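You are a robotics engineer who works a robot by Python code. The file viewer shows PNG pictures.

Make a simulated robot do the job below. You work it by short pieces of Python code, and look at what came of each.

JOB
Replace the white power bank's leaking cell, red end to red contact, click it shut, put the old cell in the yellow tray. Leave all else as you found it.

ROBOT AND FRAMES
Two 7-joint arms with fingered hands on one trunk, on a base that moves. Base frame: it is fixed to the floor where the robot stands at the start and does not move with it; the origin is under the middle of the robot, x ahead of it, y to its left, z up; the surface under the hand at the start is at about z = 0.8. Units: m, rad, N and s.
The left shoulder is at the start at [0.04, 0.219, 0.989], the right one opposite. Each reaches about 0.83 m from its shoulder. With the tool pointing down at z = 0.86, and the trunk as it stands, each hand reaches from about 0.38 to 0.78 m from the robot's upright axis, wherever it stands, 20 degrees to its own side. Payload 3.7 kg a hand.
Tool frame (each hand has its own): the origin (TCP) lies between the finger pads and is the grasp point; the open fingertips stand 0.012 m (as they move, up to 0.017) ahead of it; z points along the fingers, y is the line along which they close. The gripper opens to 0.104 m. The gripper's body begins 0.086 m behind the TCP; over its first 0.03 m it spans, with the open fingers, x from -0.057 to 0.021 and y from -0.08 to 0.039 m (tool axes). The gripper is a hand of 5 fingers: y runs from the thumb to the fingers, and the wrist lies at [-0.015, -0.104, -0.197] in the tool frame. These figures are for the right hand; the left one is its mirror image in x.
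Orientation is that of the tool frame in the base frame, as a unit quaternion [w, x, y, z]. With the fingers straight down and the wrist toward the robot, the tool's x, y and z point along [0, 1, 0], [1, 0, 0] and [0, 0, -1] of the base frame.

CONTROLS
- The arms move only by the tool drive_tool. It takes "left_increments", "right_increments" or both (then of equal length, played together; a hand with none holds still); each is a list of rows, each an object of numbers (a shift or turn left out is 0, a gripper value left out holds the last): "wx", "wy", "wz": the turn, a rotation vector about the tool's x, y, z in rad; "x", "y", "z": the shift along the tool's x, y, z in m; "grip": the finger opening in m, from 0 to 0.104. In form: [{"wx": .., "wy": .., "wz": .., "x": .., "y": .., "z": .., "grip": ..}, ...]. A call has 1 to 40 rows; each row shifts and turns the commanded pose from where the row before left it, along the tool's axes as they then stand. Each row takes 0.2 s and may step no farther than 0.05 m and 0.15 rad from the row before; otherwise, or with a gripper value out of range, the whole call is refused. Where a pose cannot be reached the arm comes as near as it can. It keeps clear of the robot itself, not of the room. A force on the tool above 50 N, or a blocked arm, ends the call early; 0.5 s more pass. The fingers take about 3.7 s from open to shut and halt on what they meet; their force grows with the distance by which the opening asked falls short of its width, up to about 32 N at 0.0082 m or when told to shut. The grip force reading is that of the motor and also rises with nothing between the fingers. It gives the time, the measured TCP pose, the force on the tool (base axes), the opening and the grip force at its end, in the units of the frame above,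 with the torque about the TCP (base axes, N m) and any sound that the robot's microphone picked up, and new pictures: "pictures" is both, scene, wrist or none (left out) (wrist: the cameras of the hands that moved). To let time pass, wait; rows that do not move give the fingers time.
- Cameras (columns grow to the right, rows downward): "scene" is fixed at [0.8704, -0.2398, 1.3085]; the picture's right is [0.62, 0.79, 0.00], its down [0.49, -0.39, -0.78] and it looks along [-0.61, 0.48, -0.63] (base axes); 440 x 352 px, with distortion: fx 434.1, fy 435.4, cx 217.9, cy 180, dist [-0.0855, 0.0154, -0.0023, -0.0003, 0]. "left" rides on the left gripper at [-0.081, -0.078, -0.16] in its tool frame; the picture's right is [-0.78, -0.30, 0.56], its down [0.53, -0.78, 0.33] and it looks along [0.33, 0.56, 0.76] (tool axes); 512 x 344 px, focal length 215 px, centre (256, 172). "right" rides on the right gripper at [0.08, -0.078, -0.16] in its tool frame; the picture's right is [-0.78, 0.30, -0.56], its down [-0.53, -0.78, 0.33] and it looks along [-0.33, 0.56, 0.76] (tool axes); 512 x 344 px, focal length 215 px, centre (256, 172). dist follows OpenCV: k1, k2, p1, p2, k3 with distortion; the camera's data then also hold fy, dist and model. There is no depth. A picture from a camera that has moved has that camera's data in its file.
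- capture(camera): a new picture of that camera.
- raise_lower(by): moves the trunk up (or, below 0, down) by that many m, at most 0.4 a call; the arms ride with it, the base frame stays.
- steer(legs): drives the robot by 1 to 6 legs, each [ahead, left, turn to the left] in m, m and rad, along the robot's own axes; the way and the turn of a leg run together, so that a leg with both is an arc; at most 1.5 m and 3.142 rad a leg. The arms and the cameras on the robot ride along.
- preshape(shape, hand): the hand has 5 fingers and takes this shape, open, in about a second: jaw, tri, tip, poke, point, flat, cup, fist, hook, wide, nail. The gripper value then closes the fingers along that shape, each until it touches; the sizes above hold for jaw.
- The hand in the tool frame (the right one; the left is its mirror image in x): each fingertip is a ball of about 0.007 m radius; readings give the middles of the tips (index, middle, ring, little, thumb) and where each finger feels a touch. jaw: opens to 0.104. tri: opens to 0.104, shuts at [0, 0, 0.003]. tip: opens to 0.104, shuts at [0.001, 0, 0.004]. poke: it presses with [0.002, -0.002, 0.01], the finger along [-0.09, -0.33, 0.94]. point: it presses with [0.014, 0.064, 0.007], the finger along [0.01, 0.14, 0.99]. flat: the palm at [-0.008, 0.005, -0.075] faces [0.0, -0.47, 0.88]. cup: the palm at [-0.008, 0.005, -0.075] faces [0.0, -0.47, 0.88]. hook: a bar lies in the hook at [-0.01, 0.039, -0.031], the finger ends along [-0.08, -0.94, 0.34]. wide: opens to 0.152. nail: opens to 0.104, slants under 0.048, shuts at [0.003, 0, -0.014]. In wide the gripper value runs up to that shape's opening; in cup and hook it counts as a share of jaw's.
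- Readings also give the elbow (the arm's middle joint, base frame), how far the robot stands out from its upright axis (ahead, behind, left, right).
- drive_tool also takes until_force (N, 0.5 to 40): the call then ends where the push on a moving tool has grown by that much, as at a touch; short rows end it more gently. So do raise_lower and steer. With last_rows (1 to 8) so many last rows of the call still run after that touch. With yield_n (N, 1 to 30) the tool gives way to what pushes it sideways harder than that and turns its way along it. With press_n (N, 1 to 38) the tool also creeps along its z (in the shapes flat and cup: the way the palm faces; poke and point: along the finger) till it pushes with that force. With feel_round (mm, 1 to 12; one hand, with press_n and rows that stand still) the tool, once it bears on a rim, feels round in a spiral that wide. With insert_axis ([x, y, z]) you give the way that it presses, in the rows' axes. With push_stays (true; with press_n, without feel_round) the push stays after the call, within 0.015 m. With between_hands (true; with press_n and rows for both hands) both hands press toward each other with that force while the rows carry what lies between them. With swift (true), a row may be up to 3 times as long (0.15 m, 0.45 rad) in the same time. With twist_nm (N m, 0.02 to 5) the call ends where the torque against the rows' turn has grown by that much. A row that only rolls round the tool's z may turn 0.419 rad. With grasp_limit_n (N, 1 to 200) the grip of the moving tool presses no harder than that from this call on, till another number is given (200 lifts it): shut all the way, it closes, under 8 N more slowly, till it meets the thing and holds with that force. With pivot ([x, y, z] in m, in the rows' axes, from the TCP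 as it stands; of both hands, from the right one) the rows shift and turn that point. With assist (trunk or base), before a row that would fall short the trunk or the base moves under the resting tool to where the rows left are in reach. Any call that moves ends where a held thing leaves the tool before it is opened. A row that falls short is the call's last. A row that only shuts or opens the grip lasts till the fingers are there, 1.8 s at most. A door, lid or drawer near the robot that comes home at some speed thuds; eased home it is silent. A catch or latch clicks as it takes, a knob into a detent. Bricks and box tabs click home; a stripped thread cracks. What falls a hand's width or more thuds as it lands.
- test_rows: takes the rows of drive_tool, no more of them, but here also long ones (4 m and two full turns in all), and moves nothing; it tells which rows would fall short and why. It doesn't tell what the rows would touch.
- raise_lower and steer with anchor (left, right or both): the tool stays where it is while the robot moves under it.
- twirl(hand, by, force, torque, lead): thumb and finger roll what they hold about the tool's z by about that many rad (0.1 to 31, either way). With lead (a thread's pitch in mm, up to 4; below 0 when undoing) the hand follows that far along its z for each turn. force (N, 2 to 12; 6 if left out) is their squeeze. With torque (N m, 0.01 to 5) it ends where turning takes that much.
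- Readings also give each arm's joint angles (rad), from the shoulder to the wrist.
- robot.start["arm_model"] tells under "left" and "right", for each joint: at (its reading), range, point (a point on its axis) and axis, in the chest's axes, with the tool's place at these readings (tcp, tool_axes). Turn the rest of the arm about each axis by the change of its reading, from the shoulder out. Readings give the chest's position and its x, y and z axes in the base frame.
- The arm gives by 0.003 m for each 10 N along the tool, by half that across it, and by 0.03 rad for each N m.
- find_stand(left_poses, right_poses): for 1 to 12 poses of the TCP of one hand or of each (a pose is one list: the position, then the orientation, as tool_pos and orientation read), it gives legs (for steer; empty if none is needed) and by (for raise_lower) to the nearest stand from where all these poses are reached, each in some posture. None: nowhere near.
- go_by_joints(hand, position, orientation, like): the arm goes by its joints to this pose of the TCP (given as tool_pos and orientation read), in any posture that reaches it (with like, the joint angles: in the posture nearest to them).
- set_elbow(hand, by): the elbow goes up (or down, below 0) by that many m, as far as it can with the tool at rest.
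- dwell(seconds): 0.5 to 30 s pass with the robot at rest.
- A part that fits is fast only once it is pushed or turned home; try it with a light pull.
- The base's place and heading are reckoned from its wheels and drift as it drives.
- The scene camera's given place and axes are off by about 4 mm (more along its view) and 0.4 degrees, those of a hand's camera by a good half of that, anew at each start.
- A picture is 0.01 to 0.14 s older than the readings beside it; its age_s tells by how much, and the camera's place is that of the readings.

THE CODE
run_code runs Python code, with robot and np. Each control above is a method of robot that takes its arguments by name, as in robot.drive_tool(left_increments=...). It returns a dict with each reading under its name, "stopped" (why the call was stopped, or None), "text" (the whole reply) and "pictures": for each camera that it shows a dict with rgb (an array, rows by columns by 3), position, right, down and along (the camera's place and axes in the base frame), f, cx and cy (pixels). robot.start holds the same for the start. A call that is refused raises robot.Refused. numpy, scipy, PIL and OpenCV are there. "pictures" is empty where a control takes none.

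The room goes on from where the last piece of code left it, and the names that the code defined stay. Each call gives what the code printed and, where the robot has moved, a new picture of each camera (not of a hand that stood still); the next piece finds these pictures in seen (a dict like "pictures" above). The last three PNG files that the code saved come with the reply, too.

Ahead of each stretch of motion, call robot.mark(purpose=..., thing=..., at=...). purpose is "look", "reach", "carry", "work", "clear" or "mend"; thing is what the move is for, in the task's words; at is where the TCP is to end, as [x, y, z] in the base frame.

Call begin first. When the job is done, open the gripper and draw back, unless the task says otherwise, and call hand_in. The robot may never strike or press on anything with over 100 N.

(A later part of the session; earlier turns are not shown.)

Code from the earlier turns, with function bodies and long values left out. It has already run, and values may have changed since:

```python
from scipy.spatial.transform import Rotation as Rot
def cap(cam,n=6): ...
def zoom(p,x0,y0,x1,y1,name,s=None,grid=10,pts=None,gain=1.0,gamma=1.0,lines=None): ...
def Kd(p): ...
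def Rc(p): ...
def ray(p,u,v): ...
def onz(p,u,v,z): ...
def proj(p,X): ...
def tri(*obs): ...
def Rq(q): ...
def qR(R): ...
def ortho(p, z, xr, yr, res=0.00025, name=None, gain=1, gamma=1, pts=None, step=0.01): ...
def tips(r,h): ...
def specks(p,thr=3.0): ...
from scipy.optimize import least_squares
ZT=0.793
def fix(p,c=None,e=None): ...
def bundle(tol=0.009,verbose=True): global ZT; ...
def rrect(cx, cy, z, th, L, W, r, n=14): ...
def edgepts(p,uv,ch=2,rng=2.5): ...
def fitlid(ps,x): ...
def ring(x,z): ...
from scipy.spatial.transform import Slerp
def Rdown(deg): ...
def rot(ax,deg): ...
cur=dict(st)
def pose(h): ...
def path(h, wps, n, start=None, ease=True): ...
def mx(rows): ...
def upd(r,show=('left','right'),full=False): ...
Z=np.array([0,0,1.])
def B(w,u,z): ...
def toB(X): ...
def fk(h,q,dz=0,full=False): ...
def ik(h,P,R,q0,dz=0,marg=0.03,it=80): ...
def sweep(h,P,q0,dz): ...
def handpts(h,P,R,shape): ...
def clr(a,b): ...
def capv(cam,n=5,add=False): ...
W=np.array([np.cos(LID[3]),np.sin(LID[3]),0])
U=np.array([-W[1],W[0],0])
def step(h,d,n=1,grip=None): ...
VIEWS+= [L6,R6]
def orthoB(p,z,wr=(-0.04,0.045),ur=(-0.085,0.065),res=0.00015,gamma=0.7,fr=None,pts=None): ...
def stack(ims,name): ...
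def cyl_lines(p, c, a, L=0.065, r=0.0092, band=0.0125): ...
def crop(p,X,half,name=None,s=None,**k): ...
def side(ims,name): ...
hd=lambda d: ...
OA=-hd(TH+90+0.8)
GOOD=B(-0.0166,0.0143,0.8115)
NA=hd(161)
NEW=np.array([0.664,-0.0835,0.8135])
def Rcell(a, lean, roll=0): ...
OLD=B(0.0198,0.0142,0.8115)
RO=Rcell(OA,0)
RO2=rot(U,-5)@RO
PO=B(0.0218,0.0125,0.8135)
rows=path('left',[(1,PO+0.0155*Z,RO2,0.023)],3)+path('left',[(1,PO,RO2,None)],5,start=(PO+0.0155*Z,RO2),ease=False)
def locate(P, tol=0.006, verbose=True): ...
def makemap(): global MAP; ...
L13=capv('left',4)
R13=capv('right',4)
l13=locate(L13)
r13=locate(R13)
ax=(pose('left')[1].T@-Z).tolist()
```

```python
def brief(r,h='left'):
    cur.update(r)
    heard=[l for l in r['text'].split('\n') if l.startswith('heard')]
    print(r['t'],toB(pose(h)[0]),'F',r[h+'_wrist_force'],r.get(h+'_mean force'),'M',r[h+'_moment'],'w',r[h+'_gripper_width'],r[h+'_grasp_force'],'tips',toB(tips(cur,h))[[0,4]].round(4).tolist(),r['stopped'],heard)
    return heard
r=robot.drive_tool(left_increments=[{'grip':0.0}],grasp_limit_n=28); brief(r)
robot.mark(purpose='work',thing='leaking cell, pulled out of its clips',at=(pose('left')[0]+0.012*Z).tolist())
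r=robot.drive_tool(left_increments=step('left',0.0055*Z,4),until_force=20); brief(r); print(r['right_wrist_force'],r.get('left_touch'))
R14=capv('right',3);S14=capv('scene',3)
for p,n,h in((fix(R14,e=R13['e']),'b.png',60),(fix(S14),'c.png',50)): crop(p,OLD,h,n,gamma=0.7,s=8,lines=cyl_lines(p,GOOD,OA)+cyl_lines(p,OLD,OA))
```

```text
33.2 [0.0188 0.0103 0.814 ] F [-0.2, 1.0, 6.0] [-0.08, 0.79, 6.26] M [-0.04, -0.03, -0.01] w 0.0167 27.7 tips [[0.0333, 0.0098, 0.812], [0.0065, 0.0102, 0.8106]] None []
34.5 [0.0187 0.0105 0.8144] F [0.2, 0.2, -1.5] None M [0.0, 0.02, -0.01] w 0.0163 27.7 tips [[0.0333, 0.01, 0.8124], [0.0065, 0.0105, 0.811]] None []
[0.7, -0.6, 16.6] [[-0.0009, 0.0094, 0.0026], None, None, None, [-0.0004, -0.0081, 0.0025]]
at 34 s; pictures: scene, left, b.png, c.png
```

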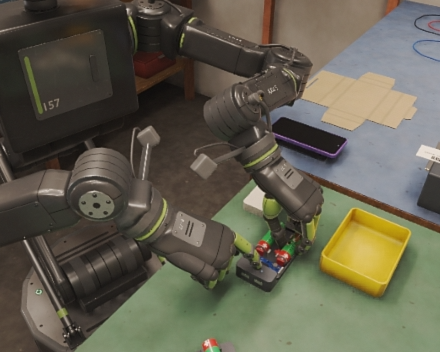

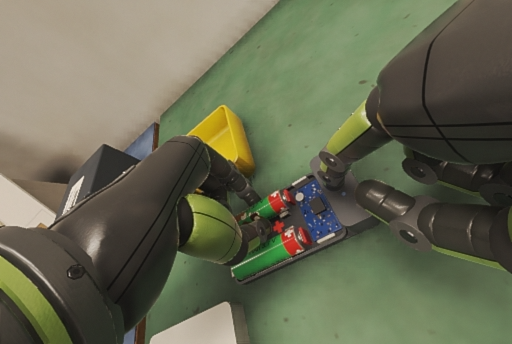

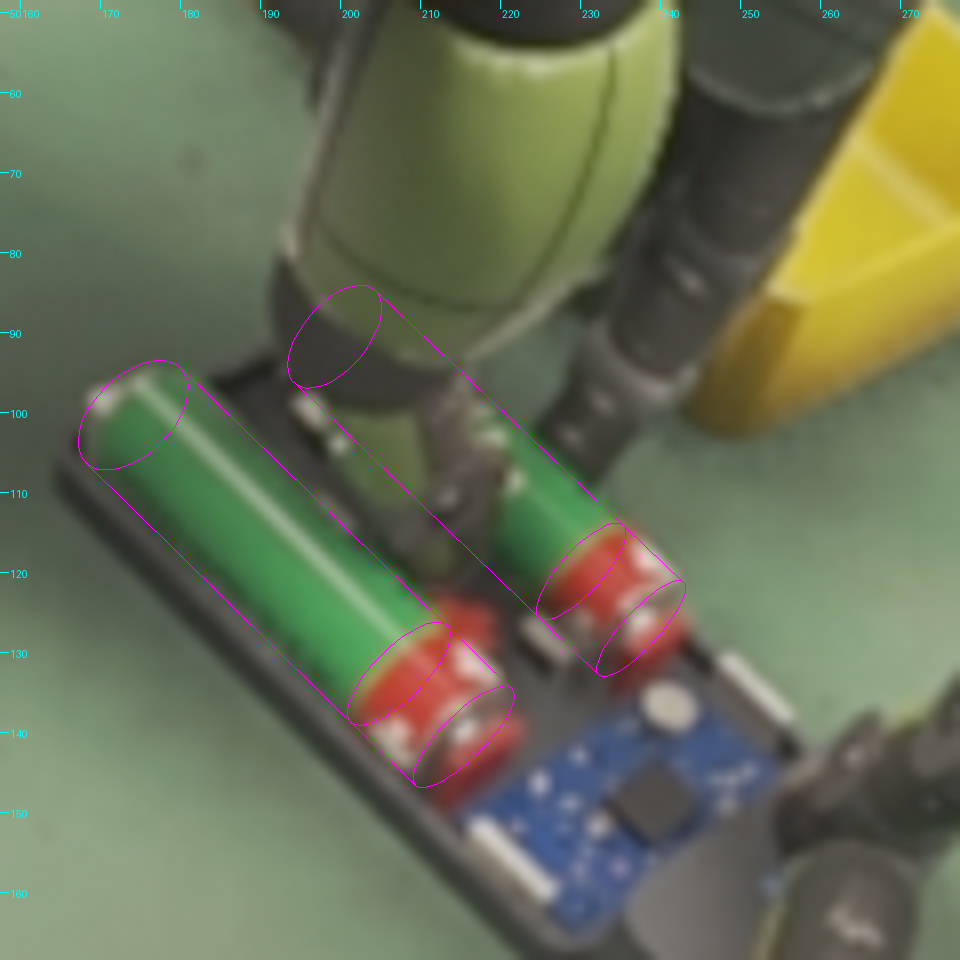

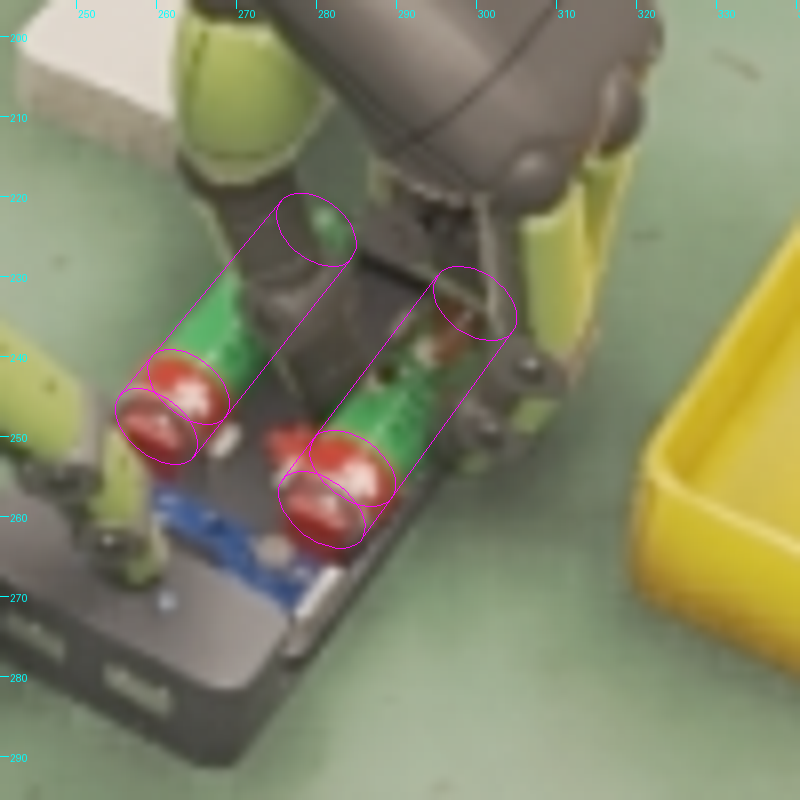

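```python
r=robot.drive_tool(left_increments=step('left',0.0065*Z,4),until_force=15); brief(r); print(r['right_wrist_force'],r.get('left_touch'))
R14=capv('right',3);S14=capv('scene',3)
for p,n,h in((fix(R14,e=R13['e']),'b.png',60),(fix(S14),'c.png',50)): crop(p,OLD,h,n,gamma=0.7,s=8,lines=cyl_lines(p,GOOD,OA)+cyl_lines(p,OLD,OA))
```

```text
35.8 [0.0196 0.0105 0.8238] F [0.4, 0.7, 0.3] None M [0.0, -0.04, -0.03] w 0.0163 28.4 tips [[0.0342, 0.0099, 0.8218], [0.0074, 0.0104, 0.8204]] None ['heard: pop']
[1.7, 0.8, 16.4] [[-0.0006, 0.0101, 0.0032], None, None, None, [0.0001, -0.0083, 0.0018]]
at 36 s; pictures: scene, left, b.png, c.png
```

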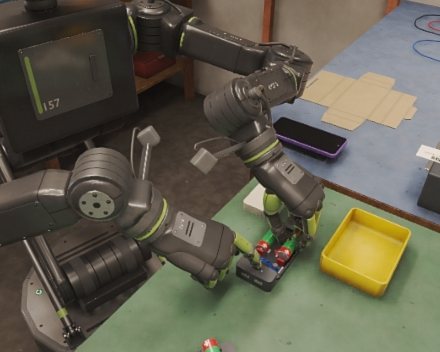

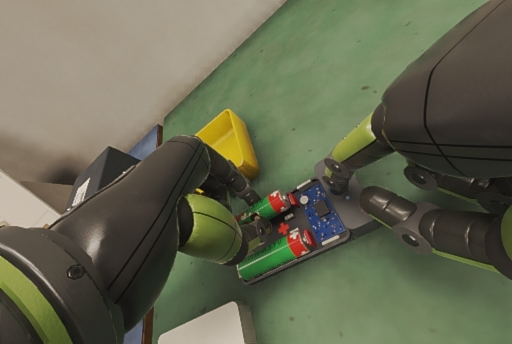

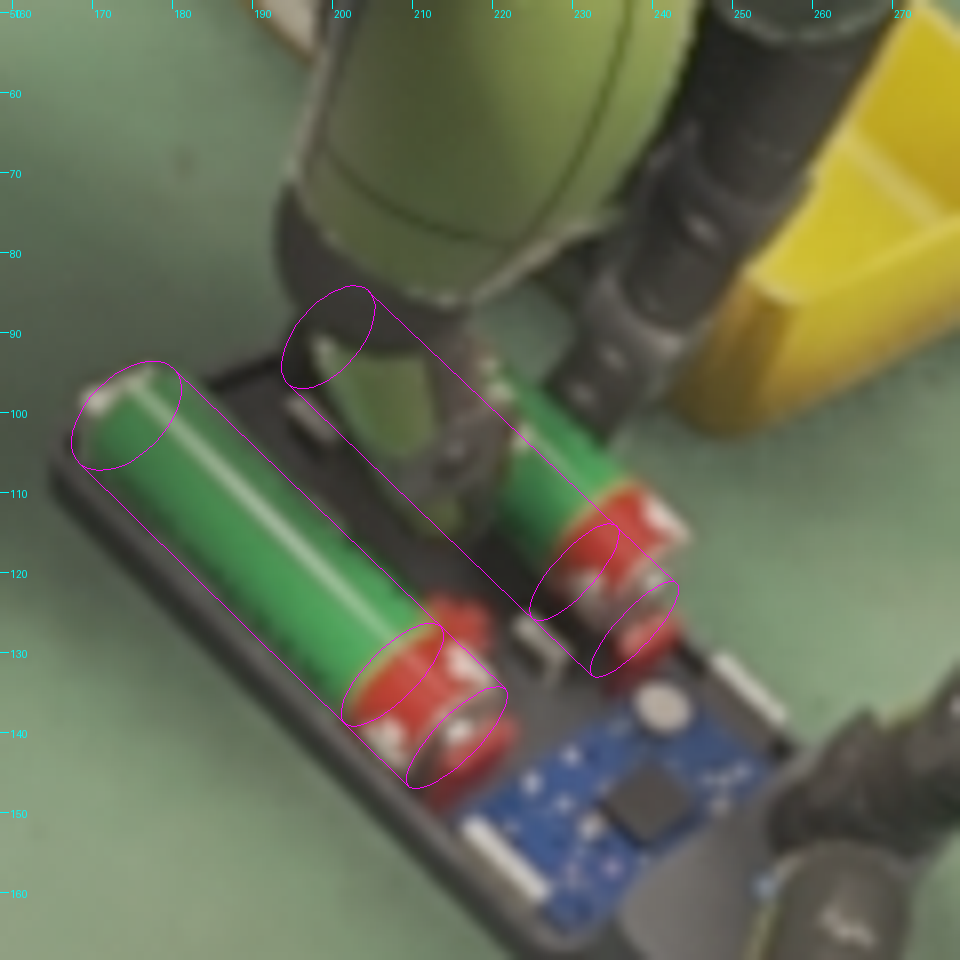

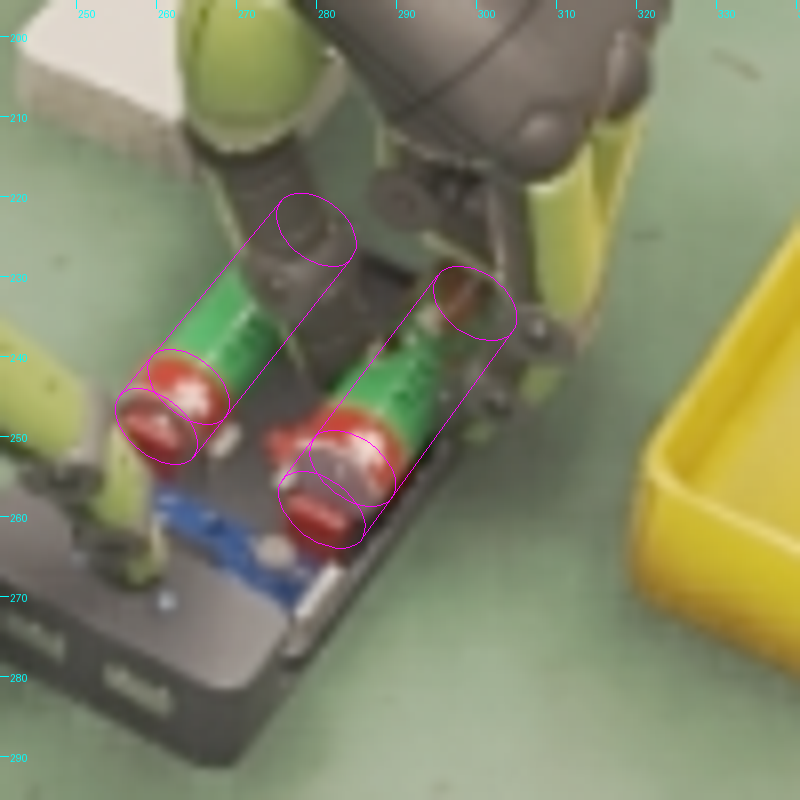

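```python
p,R=pose('left'); PT=B(0.117,0.066,0.8145)
lr=path('left',[(0.25,p+0.03*Z+0.006*W+0.002*U,R,None),(0.5,B(0.07,0.04,0.872),R,None),(0.78,PT+0.04*Z-0.003*W,R,None),(1,PT+0.012*Z,R,None)],12)
pr,Rr=pose('right'); PRR=np.array([0.50,-0.20,0.915])
rr=path('right',[(0.3,pr+0.04*Z+np.array([-0.003,-0.012,0]),Rr,None),(1,PRR,Rdown(5),None)],12)
t=robot.test_rows(left_increments=lr,right_increments=rr)['text'];print(mx(lr),mx(rr),t)
assert 'every row' in t
robot.mark(purpose='carry',thing='old cell, to the yellow tray',at=PT.tolist())
r=upd(robot.drive_tool(left_increments=lr,right_increments=rr)); brief(r)
L15=capv('left',4);R15=capv('right',5);S15=capv('scene',5)
zoom(fix(S15),220,180,420,310,'a.png',gamma=0.7)
```

```text
(np.float64(0.0264), np.float64(0.0)) (np.float64(0.0322), np.float64(0.098)) every row is in reach
left fingertips at the last pose, as now bent (base frame): [[0.672, 0.209, 0.824], [0.649, 0.212, 0.884], [0.641, 0.227, 0.89], [0.636, 0.238, 0.895], [0.647, 0.202, 0.823]]
right fingertips at the last pose, as now bent (base frame): [[0.561, -0.18, 0.909], [0.496, -0.206, 0.969], [0.495, -0.222, 0.975], [0.495, -0.234, 0.981], [0.53, -0.177, 0.937]]
t: 39.4
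left_tool_pos: [0.6594, 0.2061, 0.8262]
left_orientation: [0.026, 0.591, 0.805, 0.035]
left_wrist_force: [0.3, 0.1, 0.2]
left_moment: [0.02, -0.01, -0.01]
left_gripper_width: 0.0163
left_grasp_force: 28.2
left_shape: tip
left_fingertips: [[-0.0007, 0.0143, 0.0033], [0.0092, -0.0021, -0.0583], [0.0255, -0.0041, -0.065], [0.0367, -0.0049, -0.0694], [0.0001, -0.0125, 0.0023]]
left_touch: [[-0.0007, 0.01, 0.0036], -, -, -, [-0.0005, -0.0083, 0.0021]]
left_joint angles: [1.408, 0.55, -1.211, 1.367, 0.74, -1.431, 1.042]
right_tool_pos: [0.4977, -0.2004, 0.9106]
right_orientation: [-0.001, 0.675, 0.738, -0.026]
right_wrist_force: [0.0, 0.1, 0.3]
right_moment: [0.01, -0.03, 0.02]
right_gripper_width: 0.0
right_grasp_force: 0.2
right_shape: point
right_fingertips: [[0.014, 0.0615, 0.0007], [-0.0088, -0.0065, -0.0569], [-0.0249, -0.0084, -0.0625], [-0.0371, -0.0102, -0.0665], [0.0176, 0.0308, -0.027]]
right_joint angles: [1.569, 0.857, -1.141, 1.929, -1.937, 1.634, -2.262]
left joints allow a turn about the tool's z of: [1.745, -1.222]
right joints allow a turn about the tool's z of: [2.443, -0.524]
trunk travel left (down, up): [-0.227, 0.245]
39.4 [0.1186 0.067  0.8262] F [0.3, 0.1, 0.2] None M [0.02, -0.01, -0.01] w 0.0163 28.2 tips [[0.1332, 0.0665, 0.8242], [0.1064, 0.067, 0.8228]] None []
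at 39 s; pictures: scene, right, left, a.png
```

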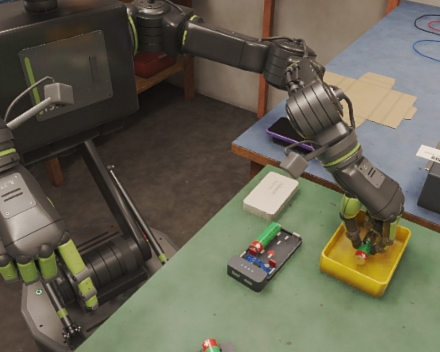

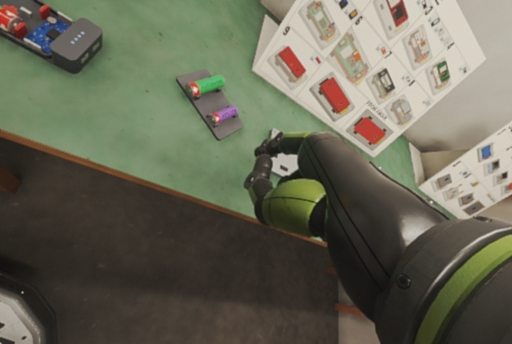

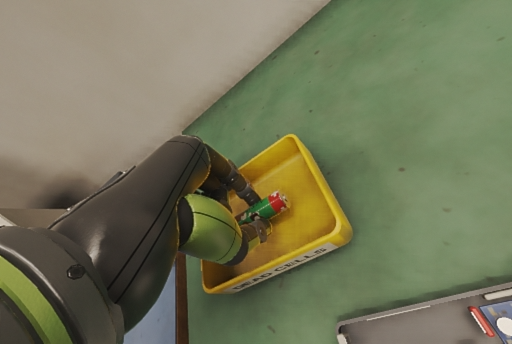

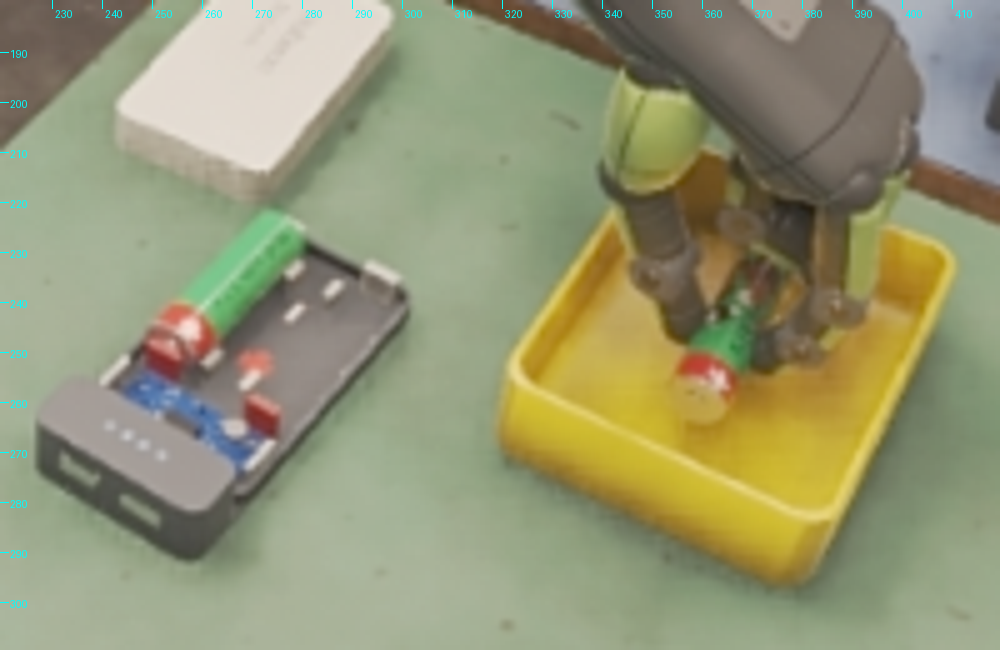

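```python
r=robot.drive_tool(left_increments=step('left',-0.0155*Z,5),until_force=2.5); brief(r)
r15=locate(R15); s15=fix(S15)
crop(r15,NEW+[-0.01,-0.025,0],42,'a.png',gamma=0.7,lines=cyl_lines(r15,NEW,NA))
zoom(r15,0,0,110,80,'b.png',gamma=0.7)
zoom(s15,220,210,310,300,'c.png',gamma=0.7)
```

```text
41.0 [0.1162 0.0678 0.816 ] F [0.0, 0.2, 0.4] None M [-0.04, 0.02, 0.01] w 0.0164 27.7 tips [[0.1307, 0.0672, 0.8139], [0.1039, 0.0677, 0.8126]] stopped in row 5 (left hand): the force on the tool changed by as much as was asked; the commanded pose now lies on the row's line, as far along as the tool got []
right n 13 res 0.06540467436053758 true-read TCP (bank axes) [ 0.0009 -0.0001  0.0005] rot [ 0.0018 -0.0002  0.0025]
at 41 s; pictures: scene, left, a.png, b.png, c.png
```

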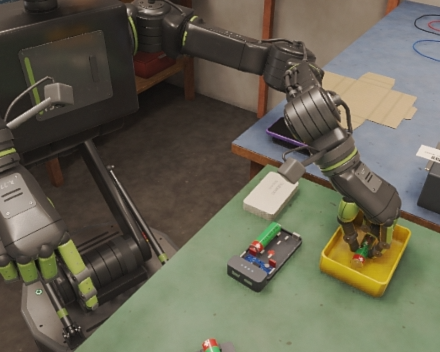

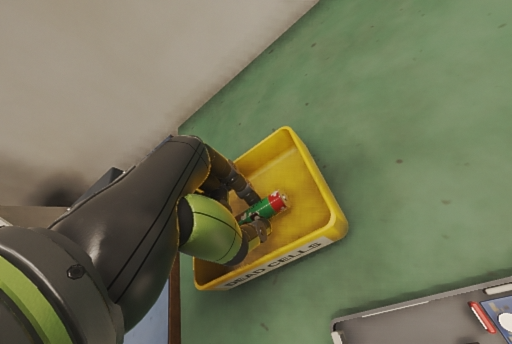

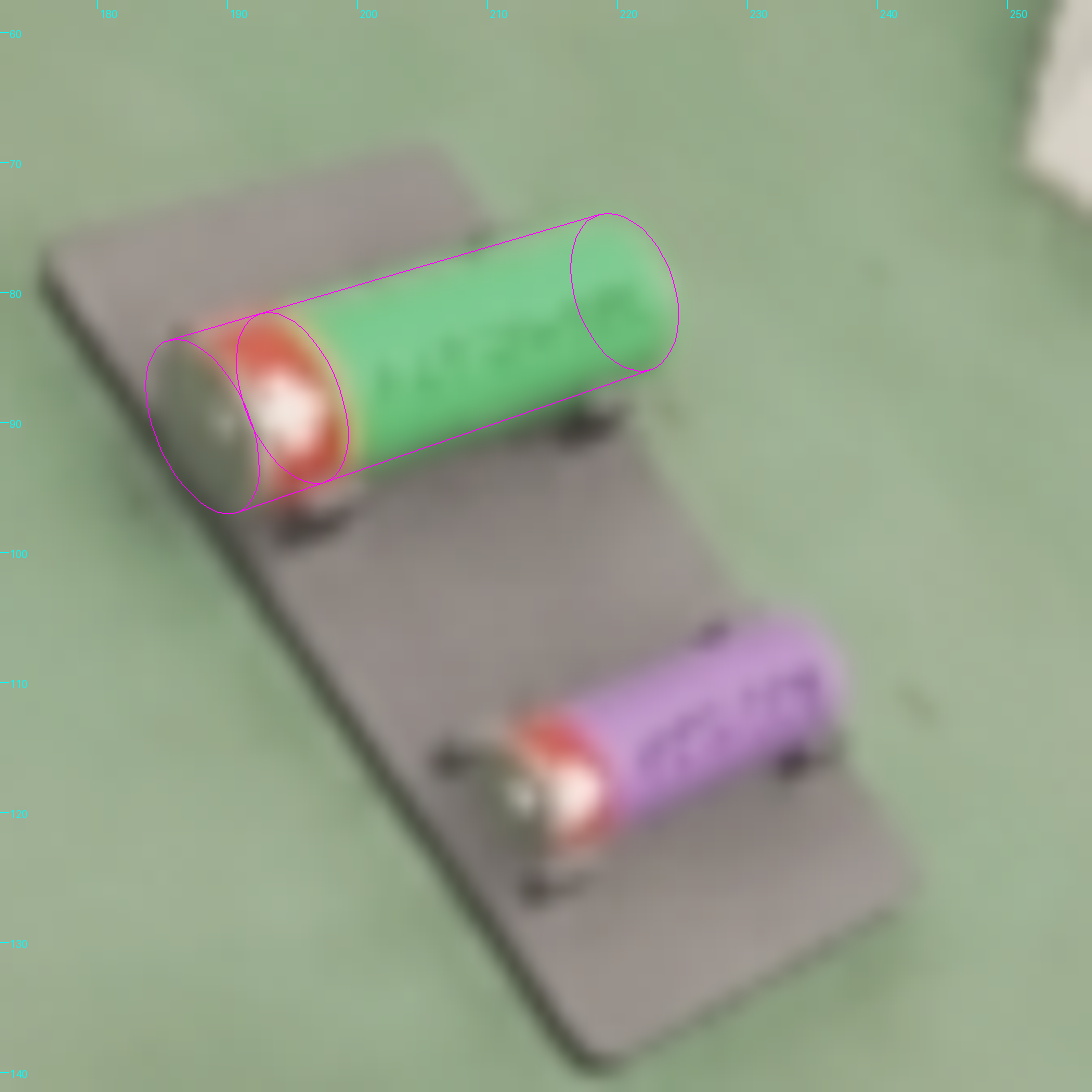

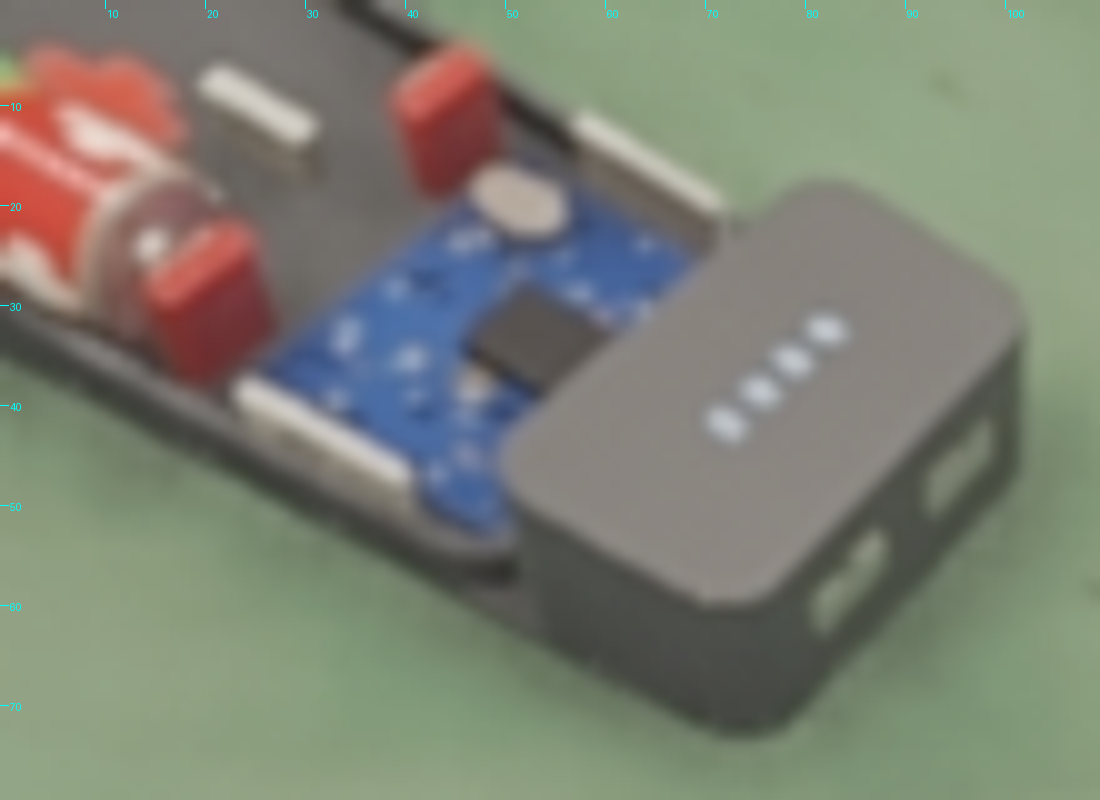

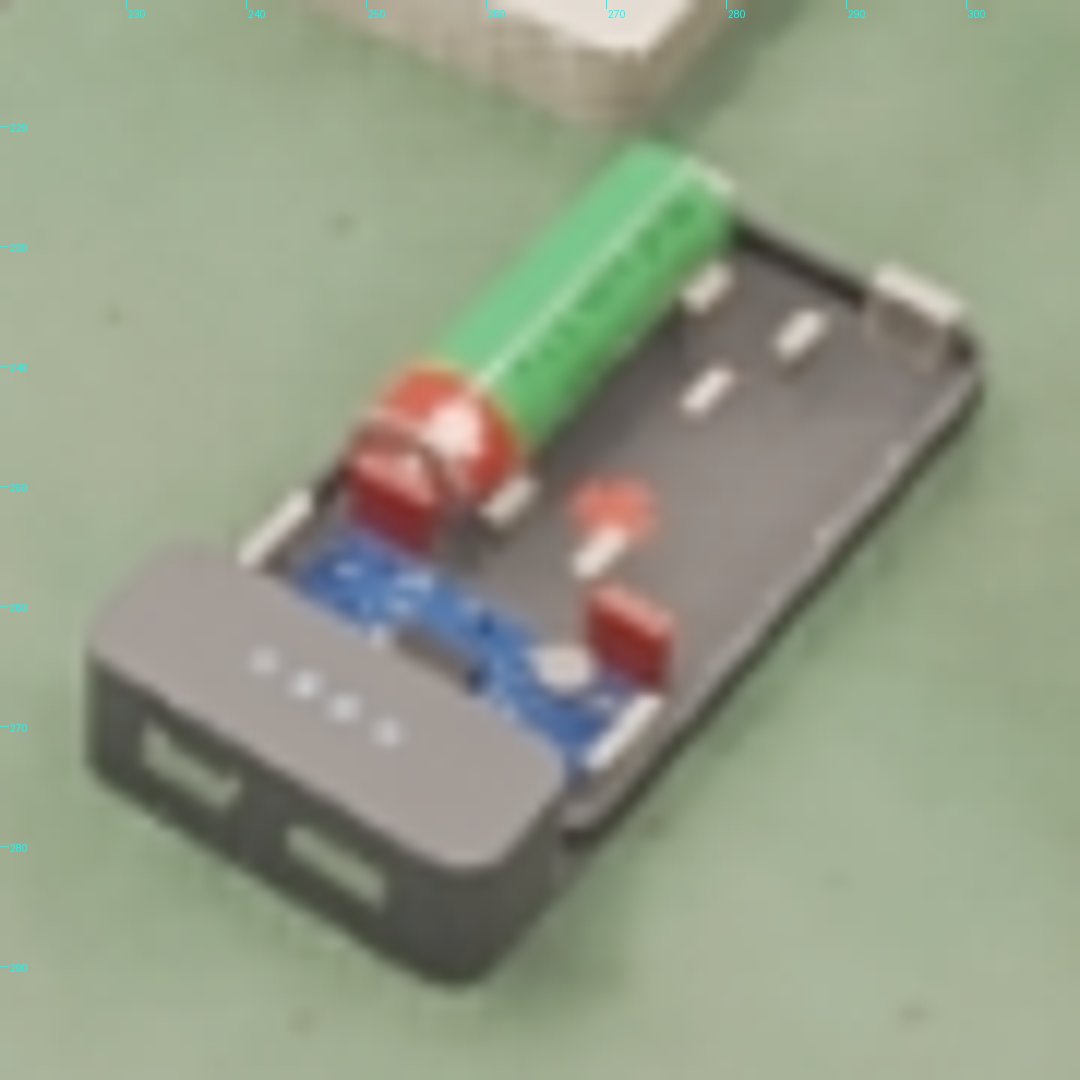

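```python
NEW=np.array([0.6648,-0.0842,0.8132]); MID=np.array([-0.0004,0.0003,0.0028])
RN=Rcell(NA,33); PN=NEW+0.0015*Z-RN@MID
p,R=pose('left')
sl=Slerp([0,1],Rot.from_matrix([R,RN])); Ri=lambda s:sl(s).as_matrix()
PM=np.array([0.625,0.16,0.885])
rows1=[{'grip':0.026}]+path('left',[(0.5,p+0.04*Z-0.002*W,R,None),(1,PM,Ri(0.12),None)],7)
rows2=path('left',[(0.8,PN+0.05*Z+np.array([-0.02,0.02,0]),Ri(0.95),0.03),(1,PN+0.024*Z,RN,0.03)],20,start=(PM,Ri(0.12)))
t=robot.test_rows(left_increments=rows1+rows2+path('left',[(1,PN,RN,None)],2,start=(PN+0.024*Z,RN)))['text'];print(mx(rows1),mx(rows2),t)
assert 'every row' in t
robot.mark(purpose='clear',thing='old cell in the yellow tray',at=PM.tolist())
r=robot.drive_tool(left_increments=rows1); brief(r)
L16=capv('left',5);S16=capv('scene',5);l16=locate(L16);s16=fix(S16)
crop(l16,B(0,-0.01,0.81),70,'a.png',gamma=0.7);
```

```text
(np.float64(0.0215), np.float64(0.092)) (np.float64(0.0189), np.float64(0.148)) every row is in reach
left fingertips at the last pose, as now bent (base frame): [[0.661, -0.098, 0.813], [0.643, -0.074, 0.87], [0.652, -0.076, 0.885], [0.66, -0.077, 0.895], [0.67, -0.073, 0.815]]
43.5 [0.0722 0.0331 0.8837] F [-0.7, 0.3, -1.0] None M [0.03, -0.02, -0.02] w 0.0238 0.2 tips [[0.0917, 0.0282, 0.8831], [0.0526, 0.038, 0.8781]] None []
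left n 20 res 0.06386469363980478 true-read TCP (bank axes) [-0.0008  0.      0.0003] rot [-0.0008  0.0013 -0.0007]
at 44 s; pictures: scene, left, a.png
```

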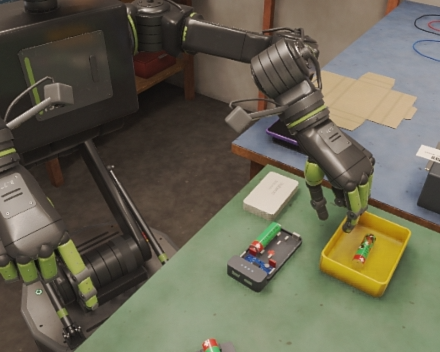

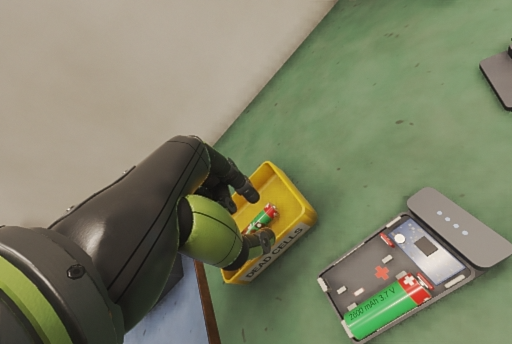

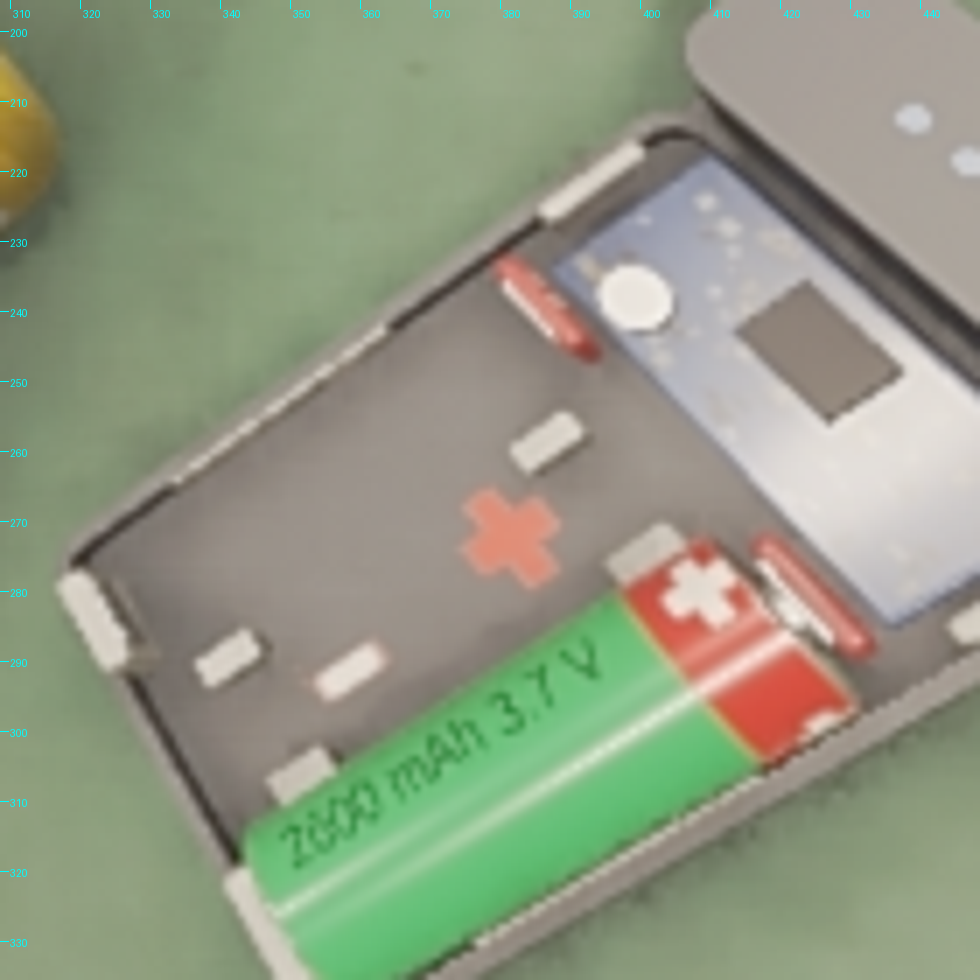

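```python
F={}
for nm,o in dict(cap=((s16,266.4,264.9),(r15,51.4,19.6),(l16,399.2,238.1)),plus=((s16,270.5,252.0),(l16,381.4,272.3)),minus=((s16,278.4,242.1),(l16,358.4,291.3)),
  clipR=((s16,269.5,255.3),(r15,25.3,9.9),(l16,386.6,258.7)),clipM=((s16,286.2,237.1),(l16,341.2,289.5)),tabF=((s16,271.4,270.3),(r15,64.3,15.8),(l16,393,221.4)),tabN=((s16,242.5,253.3),(r15,32,42.7)),
  redF=((s16,272.2,260.3),(r15,43.8,7.7),(l16,386.3,239.3)),redN=((s16,252.3,249.3),(r15,19.5,25.5),(l16,424.5,280.7)),minF=((s16,295.9,233.9),(l16,322.1,284.1)),led4=((s16,251.8,270.5),(r15,82.1,32.4),(l16,439,212.4)),led1=((s16,241.5,264.6),(r15,72.1,41.8))).items():
    X,e=tri(*o); F[nm]=X; print(nm,toB(X),e)
rows2=path('left',[(0.8,PN+0.05*Z+np.array([-0.02,0.02,0]),Ri(0.95),0.03),(1,PN+0.024*Z,RN,0.03)],21)
t=robot.test_rows(left_increments=rows2)['text'];print(mx(rows2),t)
assert 'every row' in t
robot.mark(purpose='reach',thing='new green cell',at=PN.tolist())
r=robot.drive_tool(left_increments=rows2); upd(r,show=('left',)); print(pose('left')[0]-PN)
L17=capv('left',5);R17=capv('right',5);l17=locate(L17);r17=locate(R17)
for p,n,h in((l17,'a.png',60),(r17,'b.png',50)): crop(p,NEW+0.005*Z,h,n,gamma=0.7,pts=proj(p,tips(cur,'left')[[0,4]]),lines=cyl_lines(p,NEW,NA))
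```

```text
cap [ 0.0071 -0.0377  0.8084] [array([0.1, 0. ]), array([-0.1, -0.1]), array([0.3, 0. ])]
plus [-0.003  -0.007   0.8025] [array([ 0.1, -0. ]), array([0.2, 0.1])]
minus [-0.0035  0.0192  0.8016] [array([ 0.1, -0. ]), array([0.2, 0. ])]
clipR [ 0.0012 -0.0184  0.8082] [array([ 0.1, -0. ]), array([-0.1, -0. ]), array([ 0.2, -0. ])]
clipM [0.004  0.0293 0.8088] [array([-0.1,  0. ]), array([-0.2, -0.1])]
tabF [ 0.0191 -0.0443  0.8108] [array([-0.,  0.]), array([ 0. , -0.1]), array([0. , 0.1])]
tabN [-0.0335 -0.0414  0.8112] [array([-0.1,  0.1]), array([-0.2, -0.2])]
redF [ 0.0114 -0.0296  0.8139] [array([-0.2,  0.1]), array([-0.4, -0.1]), array([-0.4, -0.4])]
redN [-0.0244 -0.0277  0.8141] [array([ 0. , -0.1]), array([-0.3,  0.1]), array([-0.1, -0.5])]
minF [0.0153 0.04   0.8138] [array([-0.,  0.]), array([-0.1, -0. ])]
led4 [ 0.0006 -0.0703  0.8233] [array([-0. ,  0.1]), array([-0.1, -0.1]), array([0.1, 0. ])]
led1 [-0.0175 -0.0695  0.8233] [array([ 0., -0.]), array([0.1, 0.1])]
(np.float64(0.018), np.float64(0.141)) every row is in reach
left fingertips at the last pose, as now bent (base frame): [[0.66, -0.104, 0.838], [0.648, -0.075, 0.887], [0.658, -0.075, 0.902], [0.663, -0.076, 0.913], [0.673, -0.065, 0.839]]
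t: 48.3
left_tool_pos: [0.6636, -0.0869, 0.8421]
left_orientation: [0.047, 0.946, -0.159, 0.28]
left_wrist_force: [-0.5, -0.6, -0.1]
left_moment: [0.01, 0.01, 0.01]
left_gripper_width: 0.027
left_grasp_force: 0.1
left_shape: tip
left_fingertips: [[0.0003, 0.0224, 0.0045], [0.0091, -0.0034, -0.0474], [0.0243, -0.0072, -0.055], [0.0362, -0.0083, -0.0618], [-0.0006, -0.0227, 0.0031]]
left_joint angles: [1.492, -0.026, -1.148, 0.627, 1.726, -1.103, -1.59]
left joints allow a turn about the tool's z of: [0.175, -0.698]
trunk travel left (down, up): [-0.226, 0.245]
[-0.0002 -0.0034  0.0248]
left n 13 res 0.13289447092436255 true-read TCP (bank axes) [-0.0001 -0.0006  0.0015] rot [0.0038 0.0035 0.0004]
right n 9 res 0.04963122594747107 true-read TCP (bank axes) [ 0.0009 -0.      0.0005] rot [ 0.0021 -0.0001  0.0032]
at 48 s; pictures: scene, left, a.png, b.png
```

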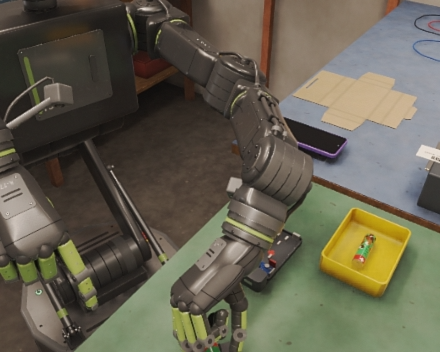

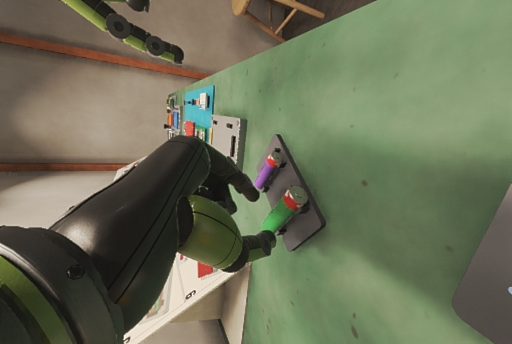

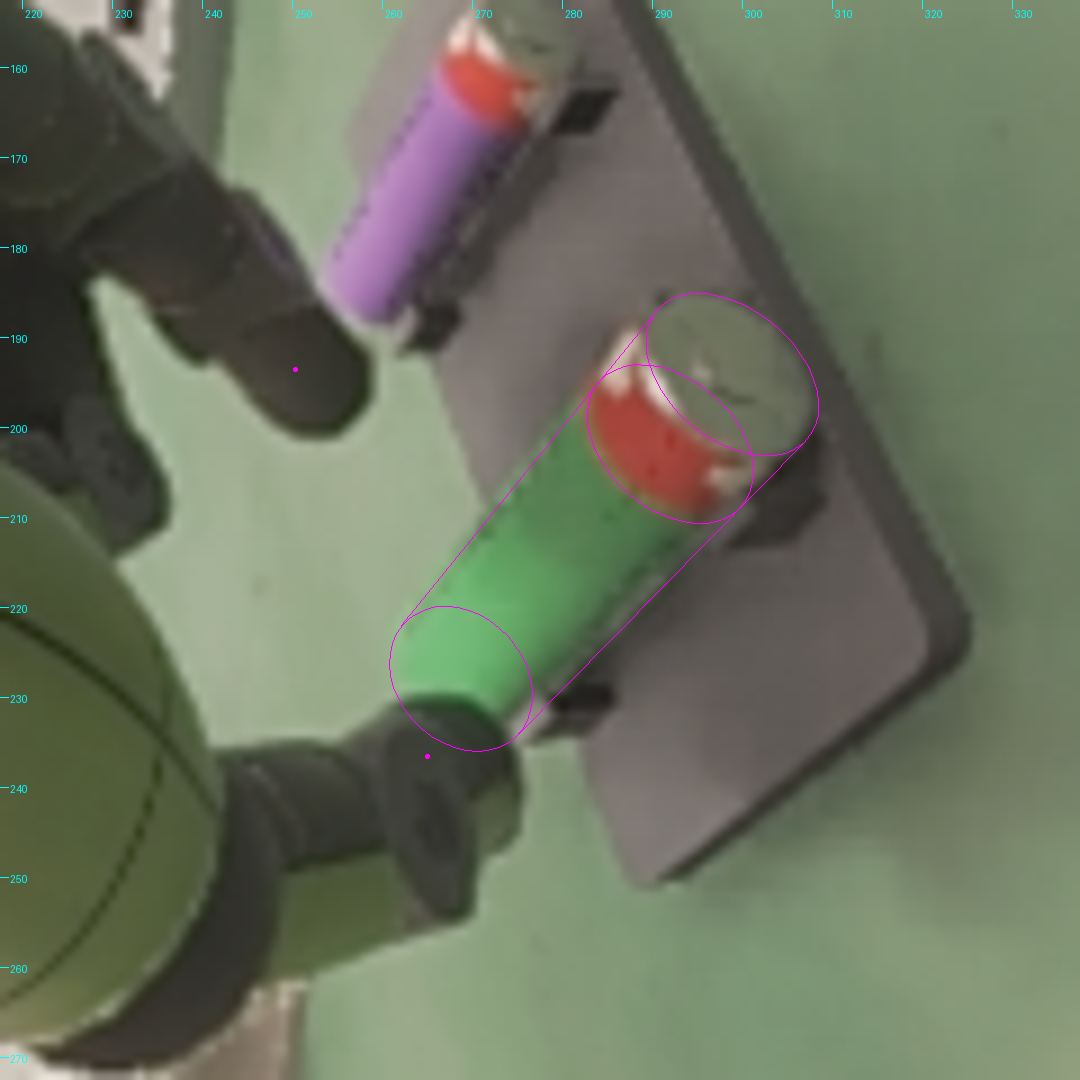

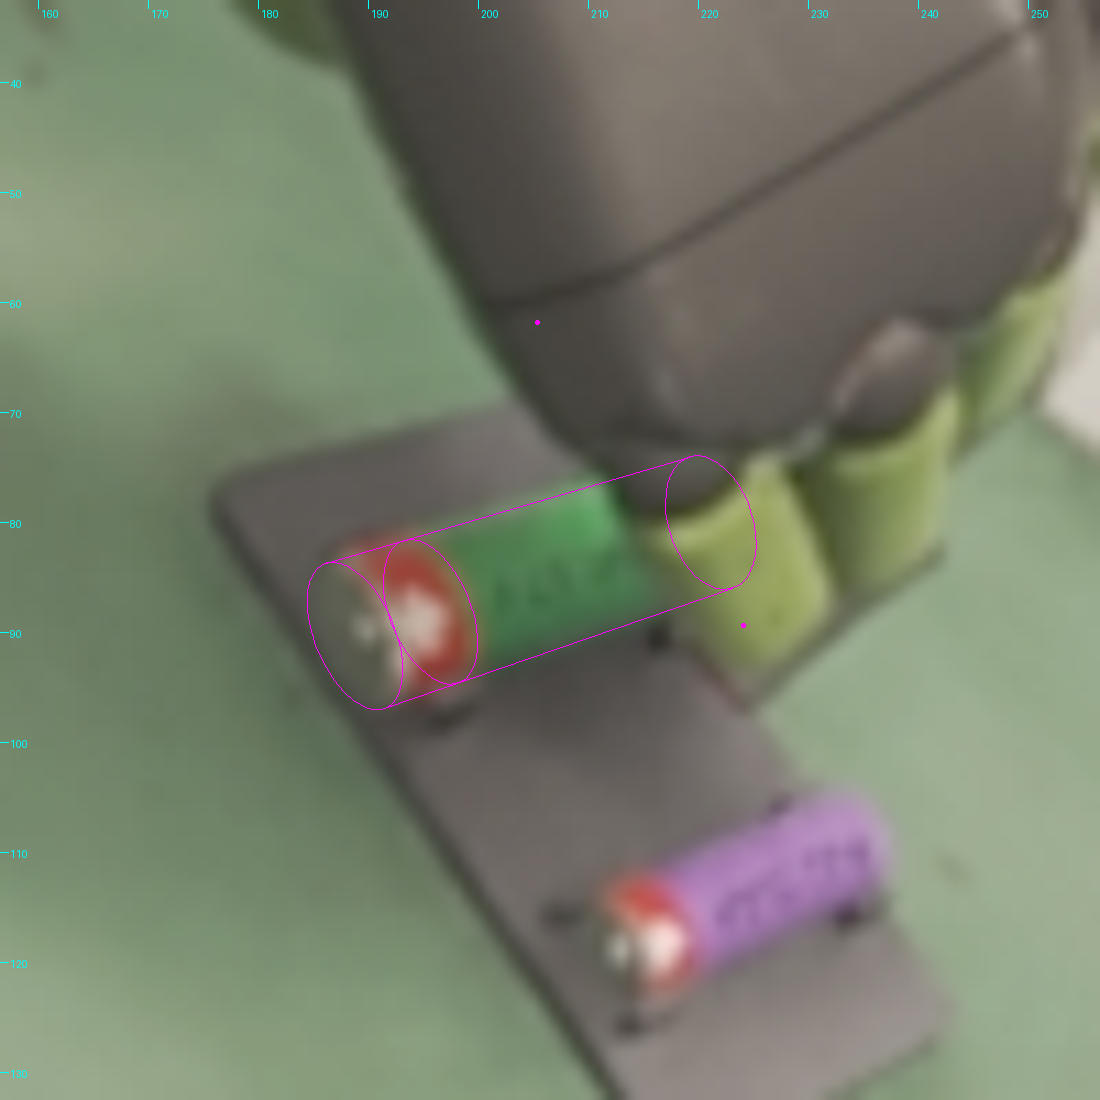

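```python
PN2=PN-0.0008*Z
r=robot.drive_tool(left_increments=path('left',[(0.45,PN2+0.012*Z,RN,None),(1,PN2,RN,None)],5,ease=False),until_force=4); brief(r); print(pose('left')[0]-PN2,r.get('left_touch'))
L18=capv('left',4);l18=locate(L18)
p,R=l18['tool']; print('cell in tool',R.T@(NEW-p),R.T@NA)
crop(l18,NEW+0.005*Z,55,'a.png',gamma=0.7,pts=proj(l18,tips(cur,'left')[[0,4]]),lines=cyl_lines(l18,NEW,NA));
```

```text
49.7 [ 0.0386 -0.2112  0.8175] F [1.1, -0.3, 2.2] None M [-0.01, -0.03, 0.01] w 0.0272 0.1 tips [[0.0277, -0.231, 0.8139], [0.0529, -0.1935, 0.8146]] None []
[-0.0008  0.0001  0.001 ] [[-0.0028, 0.0241, 0.0134], None, None, None, [-0.0032, -0.0266, 0.0123]]
left n 12 res 0.12700909194130283 true-read TCP (bank axes) [ 0.0004 -0.0016  0.0005] rot [ 0.0037  0.0045 -0.0004]
cell in tool [-0.002  -0.0008  0.0044] [-0.8419  0.0018 -0.5396]
at 50 s; pictures: scene, left, a.png
```

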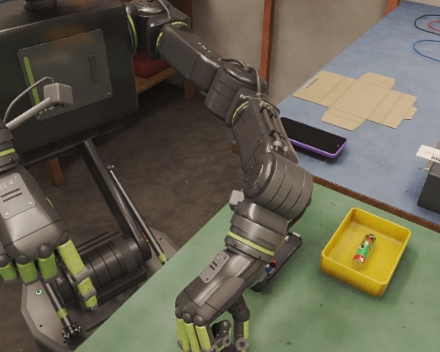

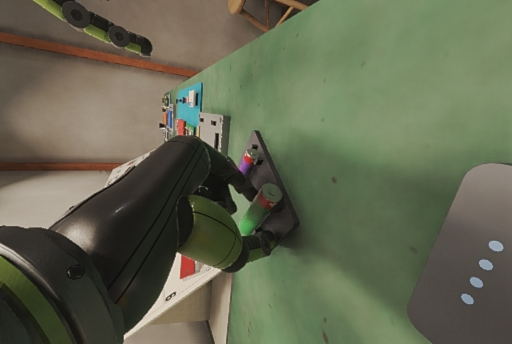

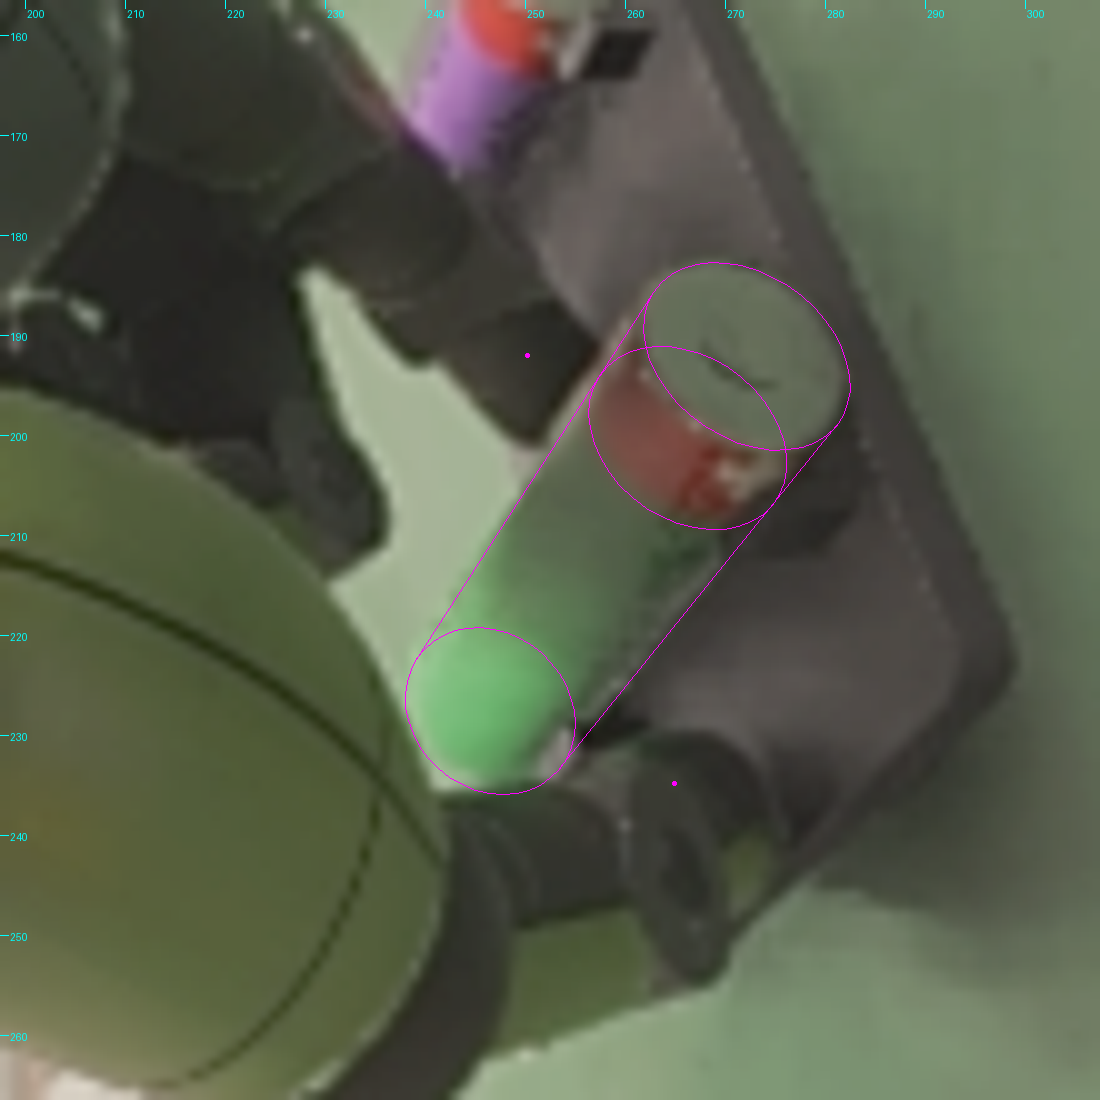

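```python
r=robot.drive_tool(left_increments=[{'grip':0.0}],grasp_limit_n=15); brief(r); print(r.get('left_touch'),r['left_fingertips'])
L19=capv('left',3)
assert 0.014<r['left_gripper_width']<0.022
robot.mark(purpose='carry',thing='new green cell',at=B(0.013,0.006,0.816).tolist())
r=robot.drive_tool(left_increments=step('left',0.008*Z,2)+step('left',0.018*Z+np.array([-0.003,0.003,0]),2)); brief(r); print(r.get('left_touch'),r['left_fingertips'])
L20=capv('left',4);l20=locate(L20)
p,R=l18['tool']; CT=R.T@(NEW-p); AT=R.T@NA
p,R=l20['tool']
crop(l20,p+R@CT,55,'a.png',gamma=0.7,lines=cyl_lines(l20,p+R@CT,R@AT));
```

```text
51.2 [ 0.0391 -0.2116  0.8188] F [-0.2, -2.8, 3.5] [-0.43, -2.16, 3.77] M [-0.1, 0.01, 0.0] w 0.0098 14.4 tips [[0.0337, -0.224, 0.8144], [0.0482, -0.2004, 0.817]] None []
[[-0.001, 0.0115, 0.0068], None, None, None, [-0.0007, -0.0092, 0.0031]] [[-0.0001, 0.0132, 0.0053], [0.0082, -0.0031, -0.0512], [0.0255, -0.0065, -0.0596], [0.0349, -0.007, -0.0664], [-0.0003, -0.0144, 0.0019]]
Traceback (most recent call last):
  File "code39", line 4, in <module>
    assert 0.014<r['left_gripper_width']<0.022
           ^^^^^^^^^^^^^^^^^^^^^^^^^^^^^^^^^^^
AssertionError
at 52 s; pictures: scene, left
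```

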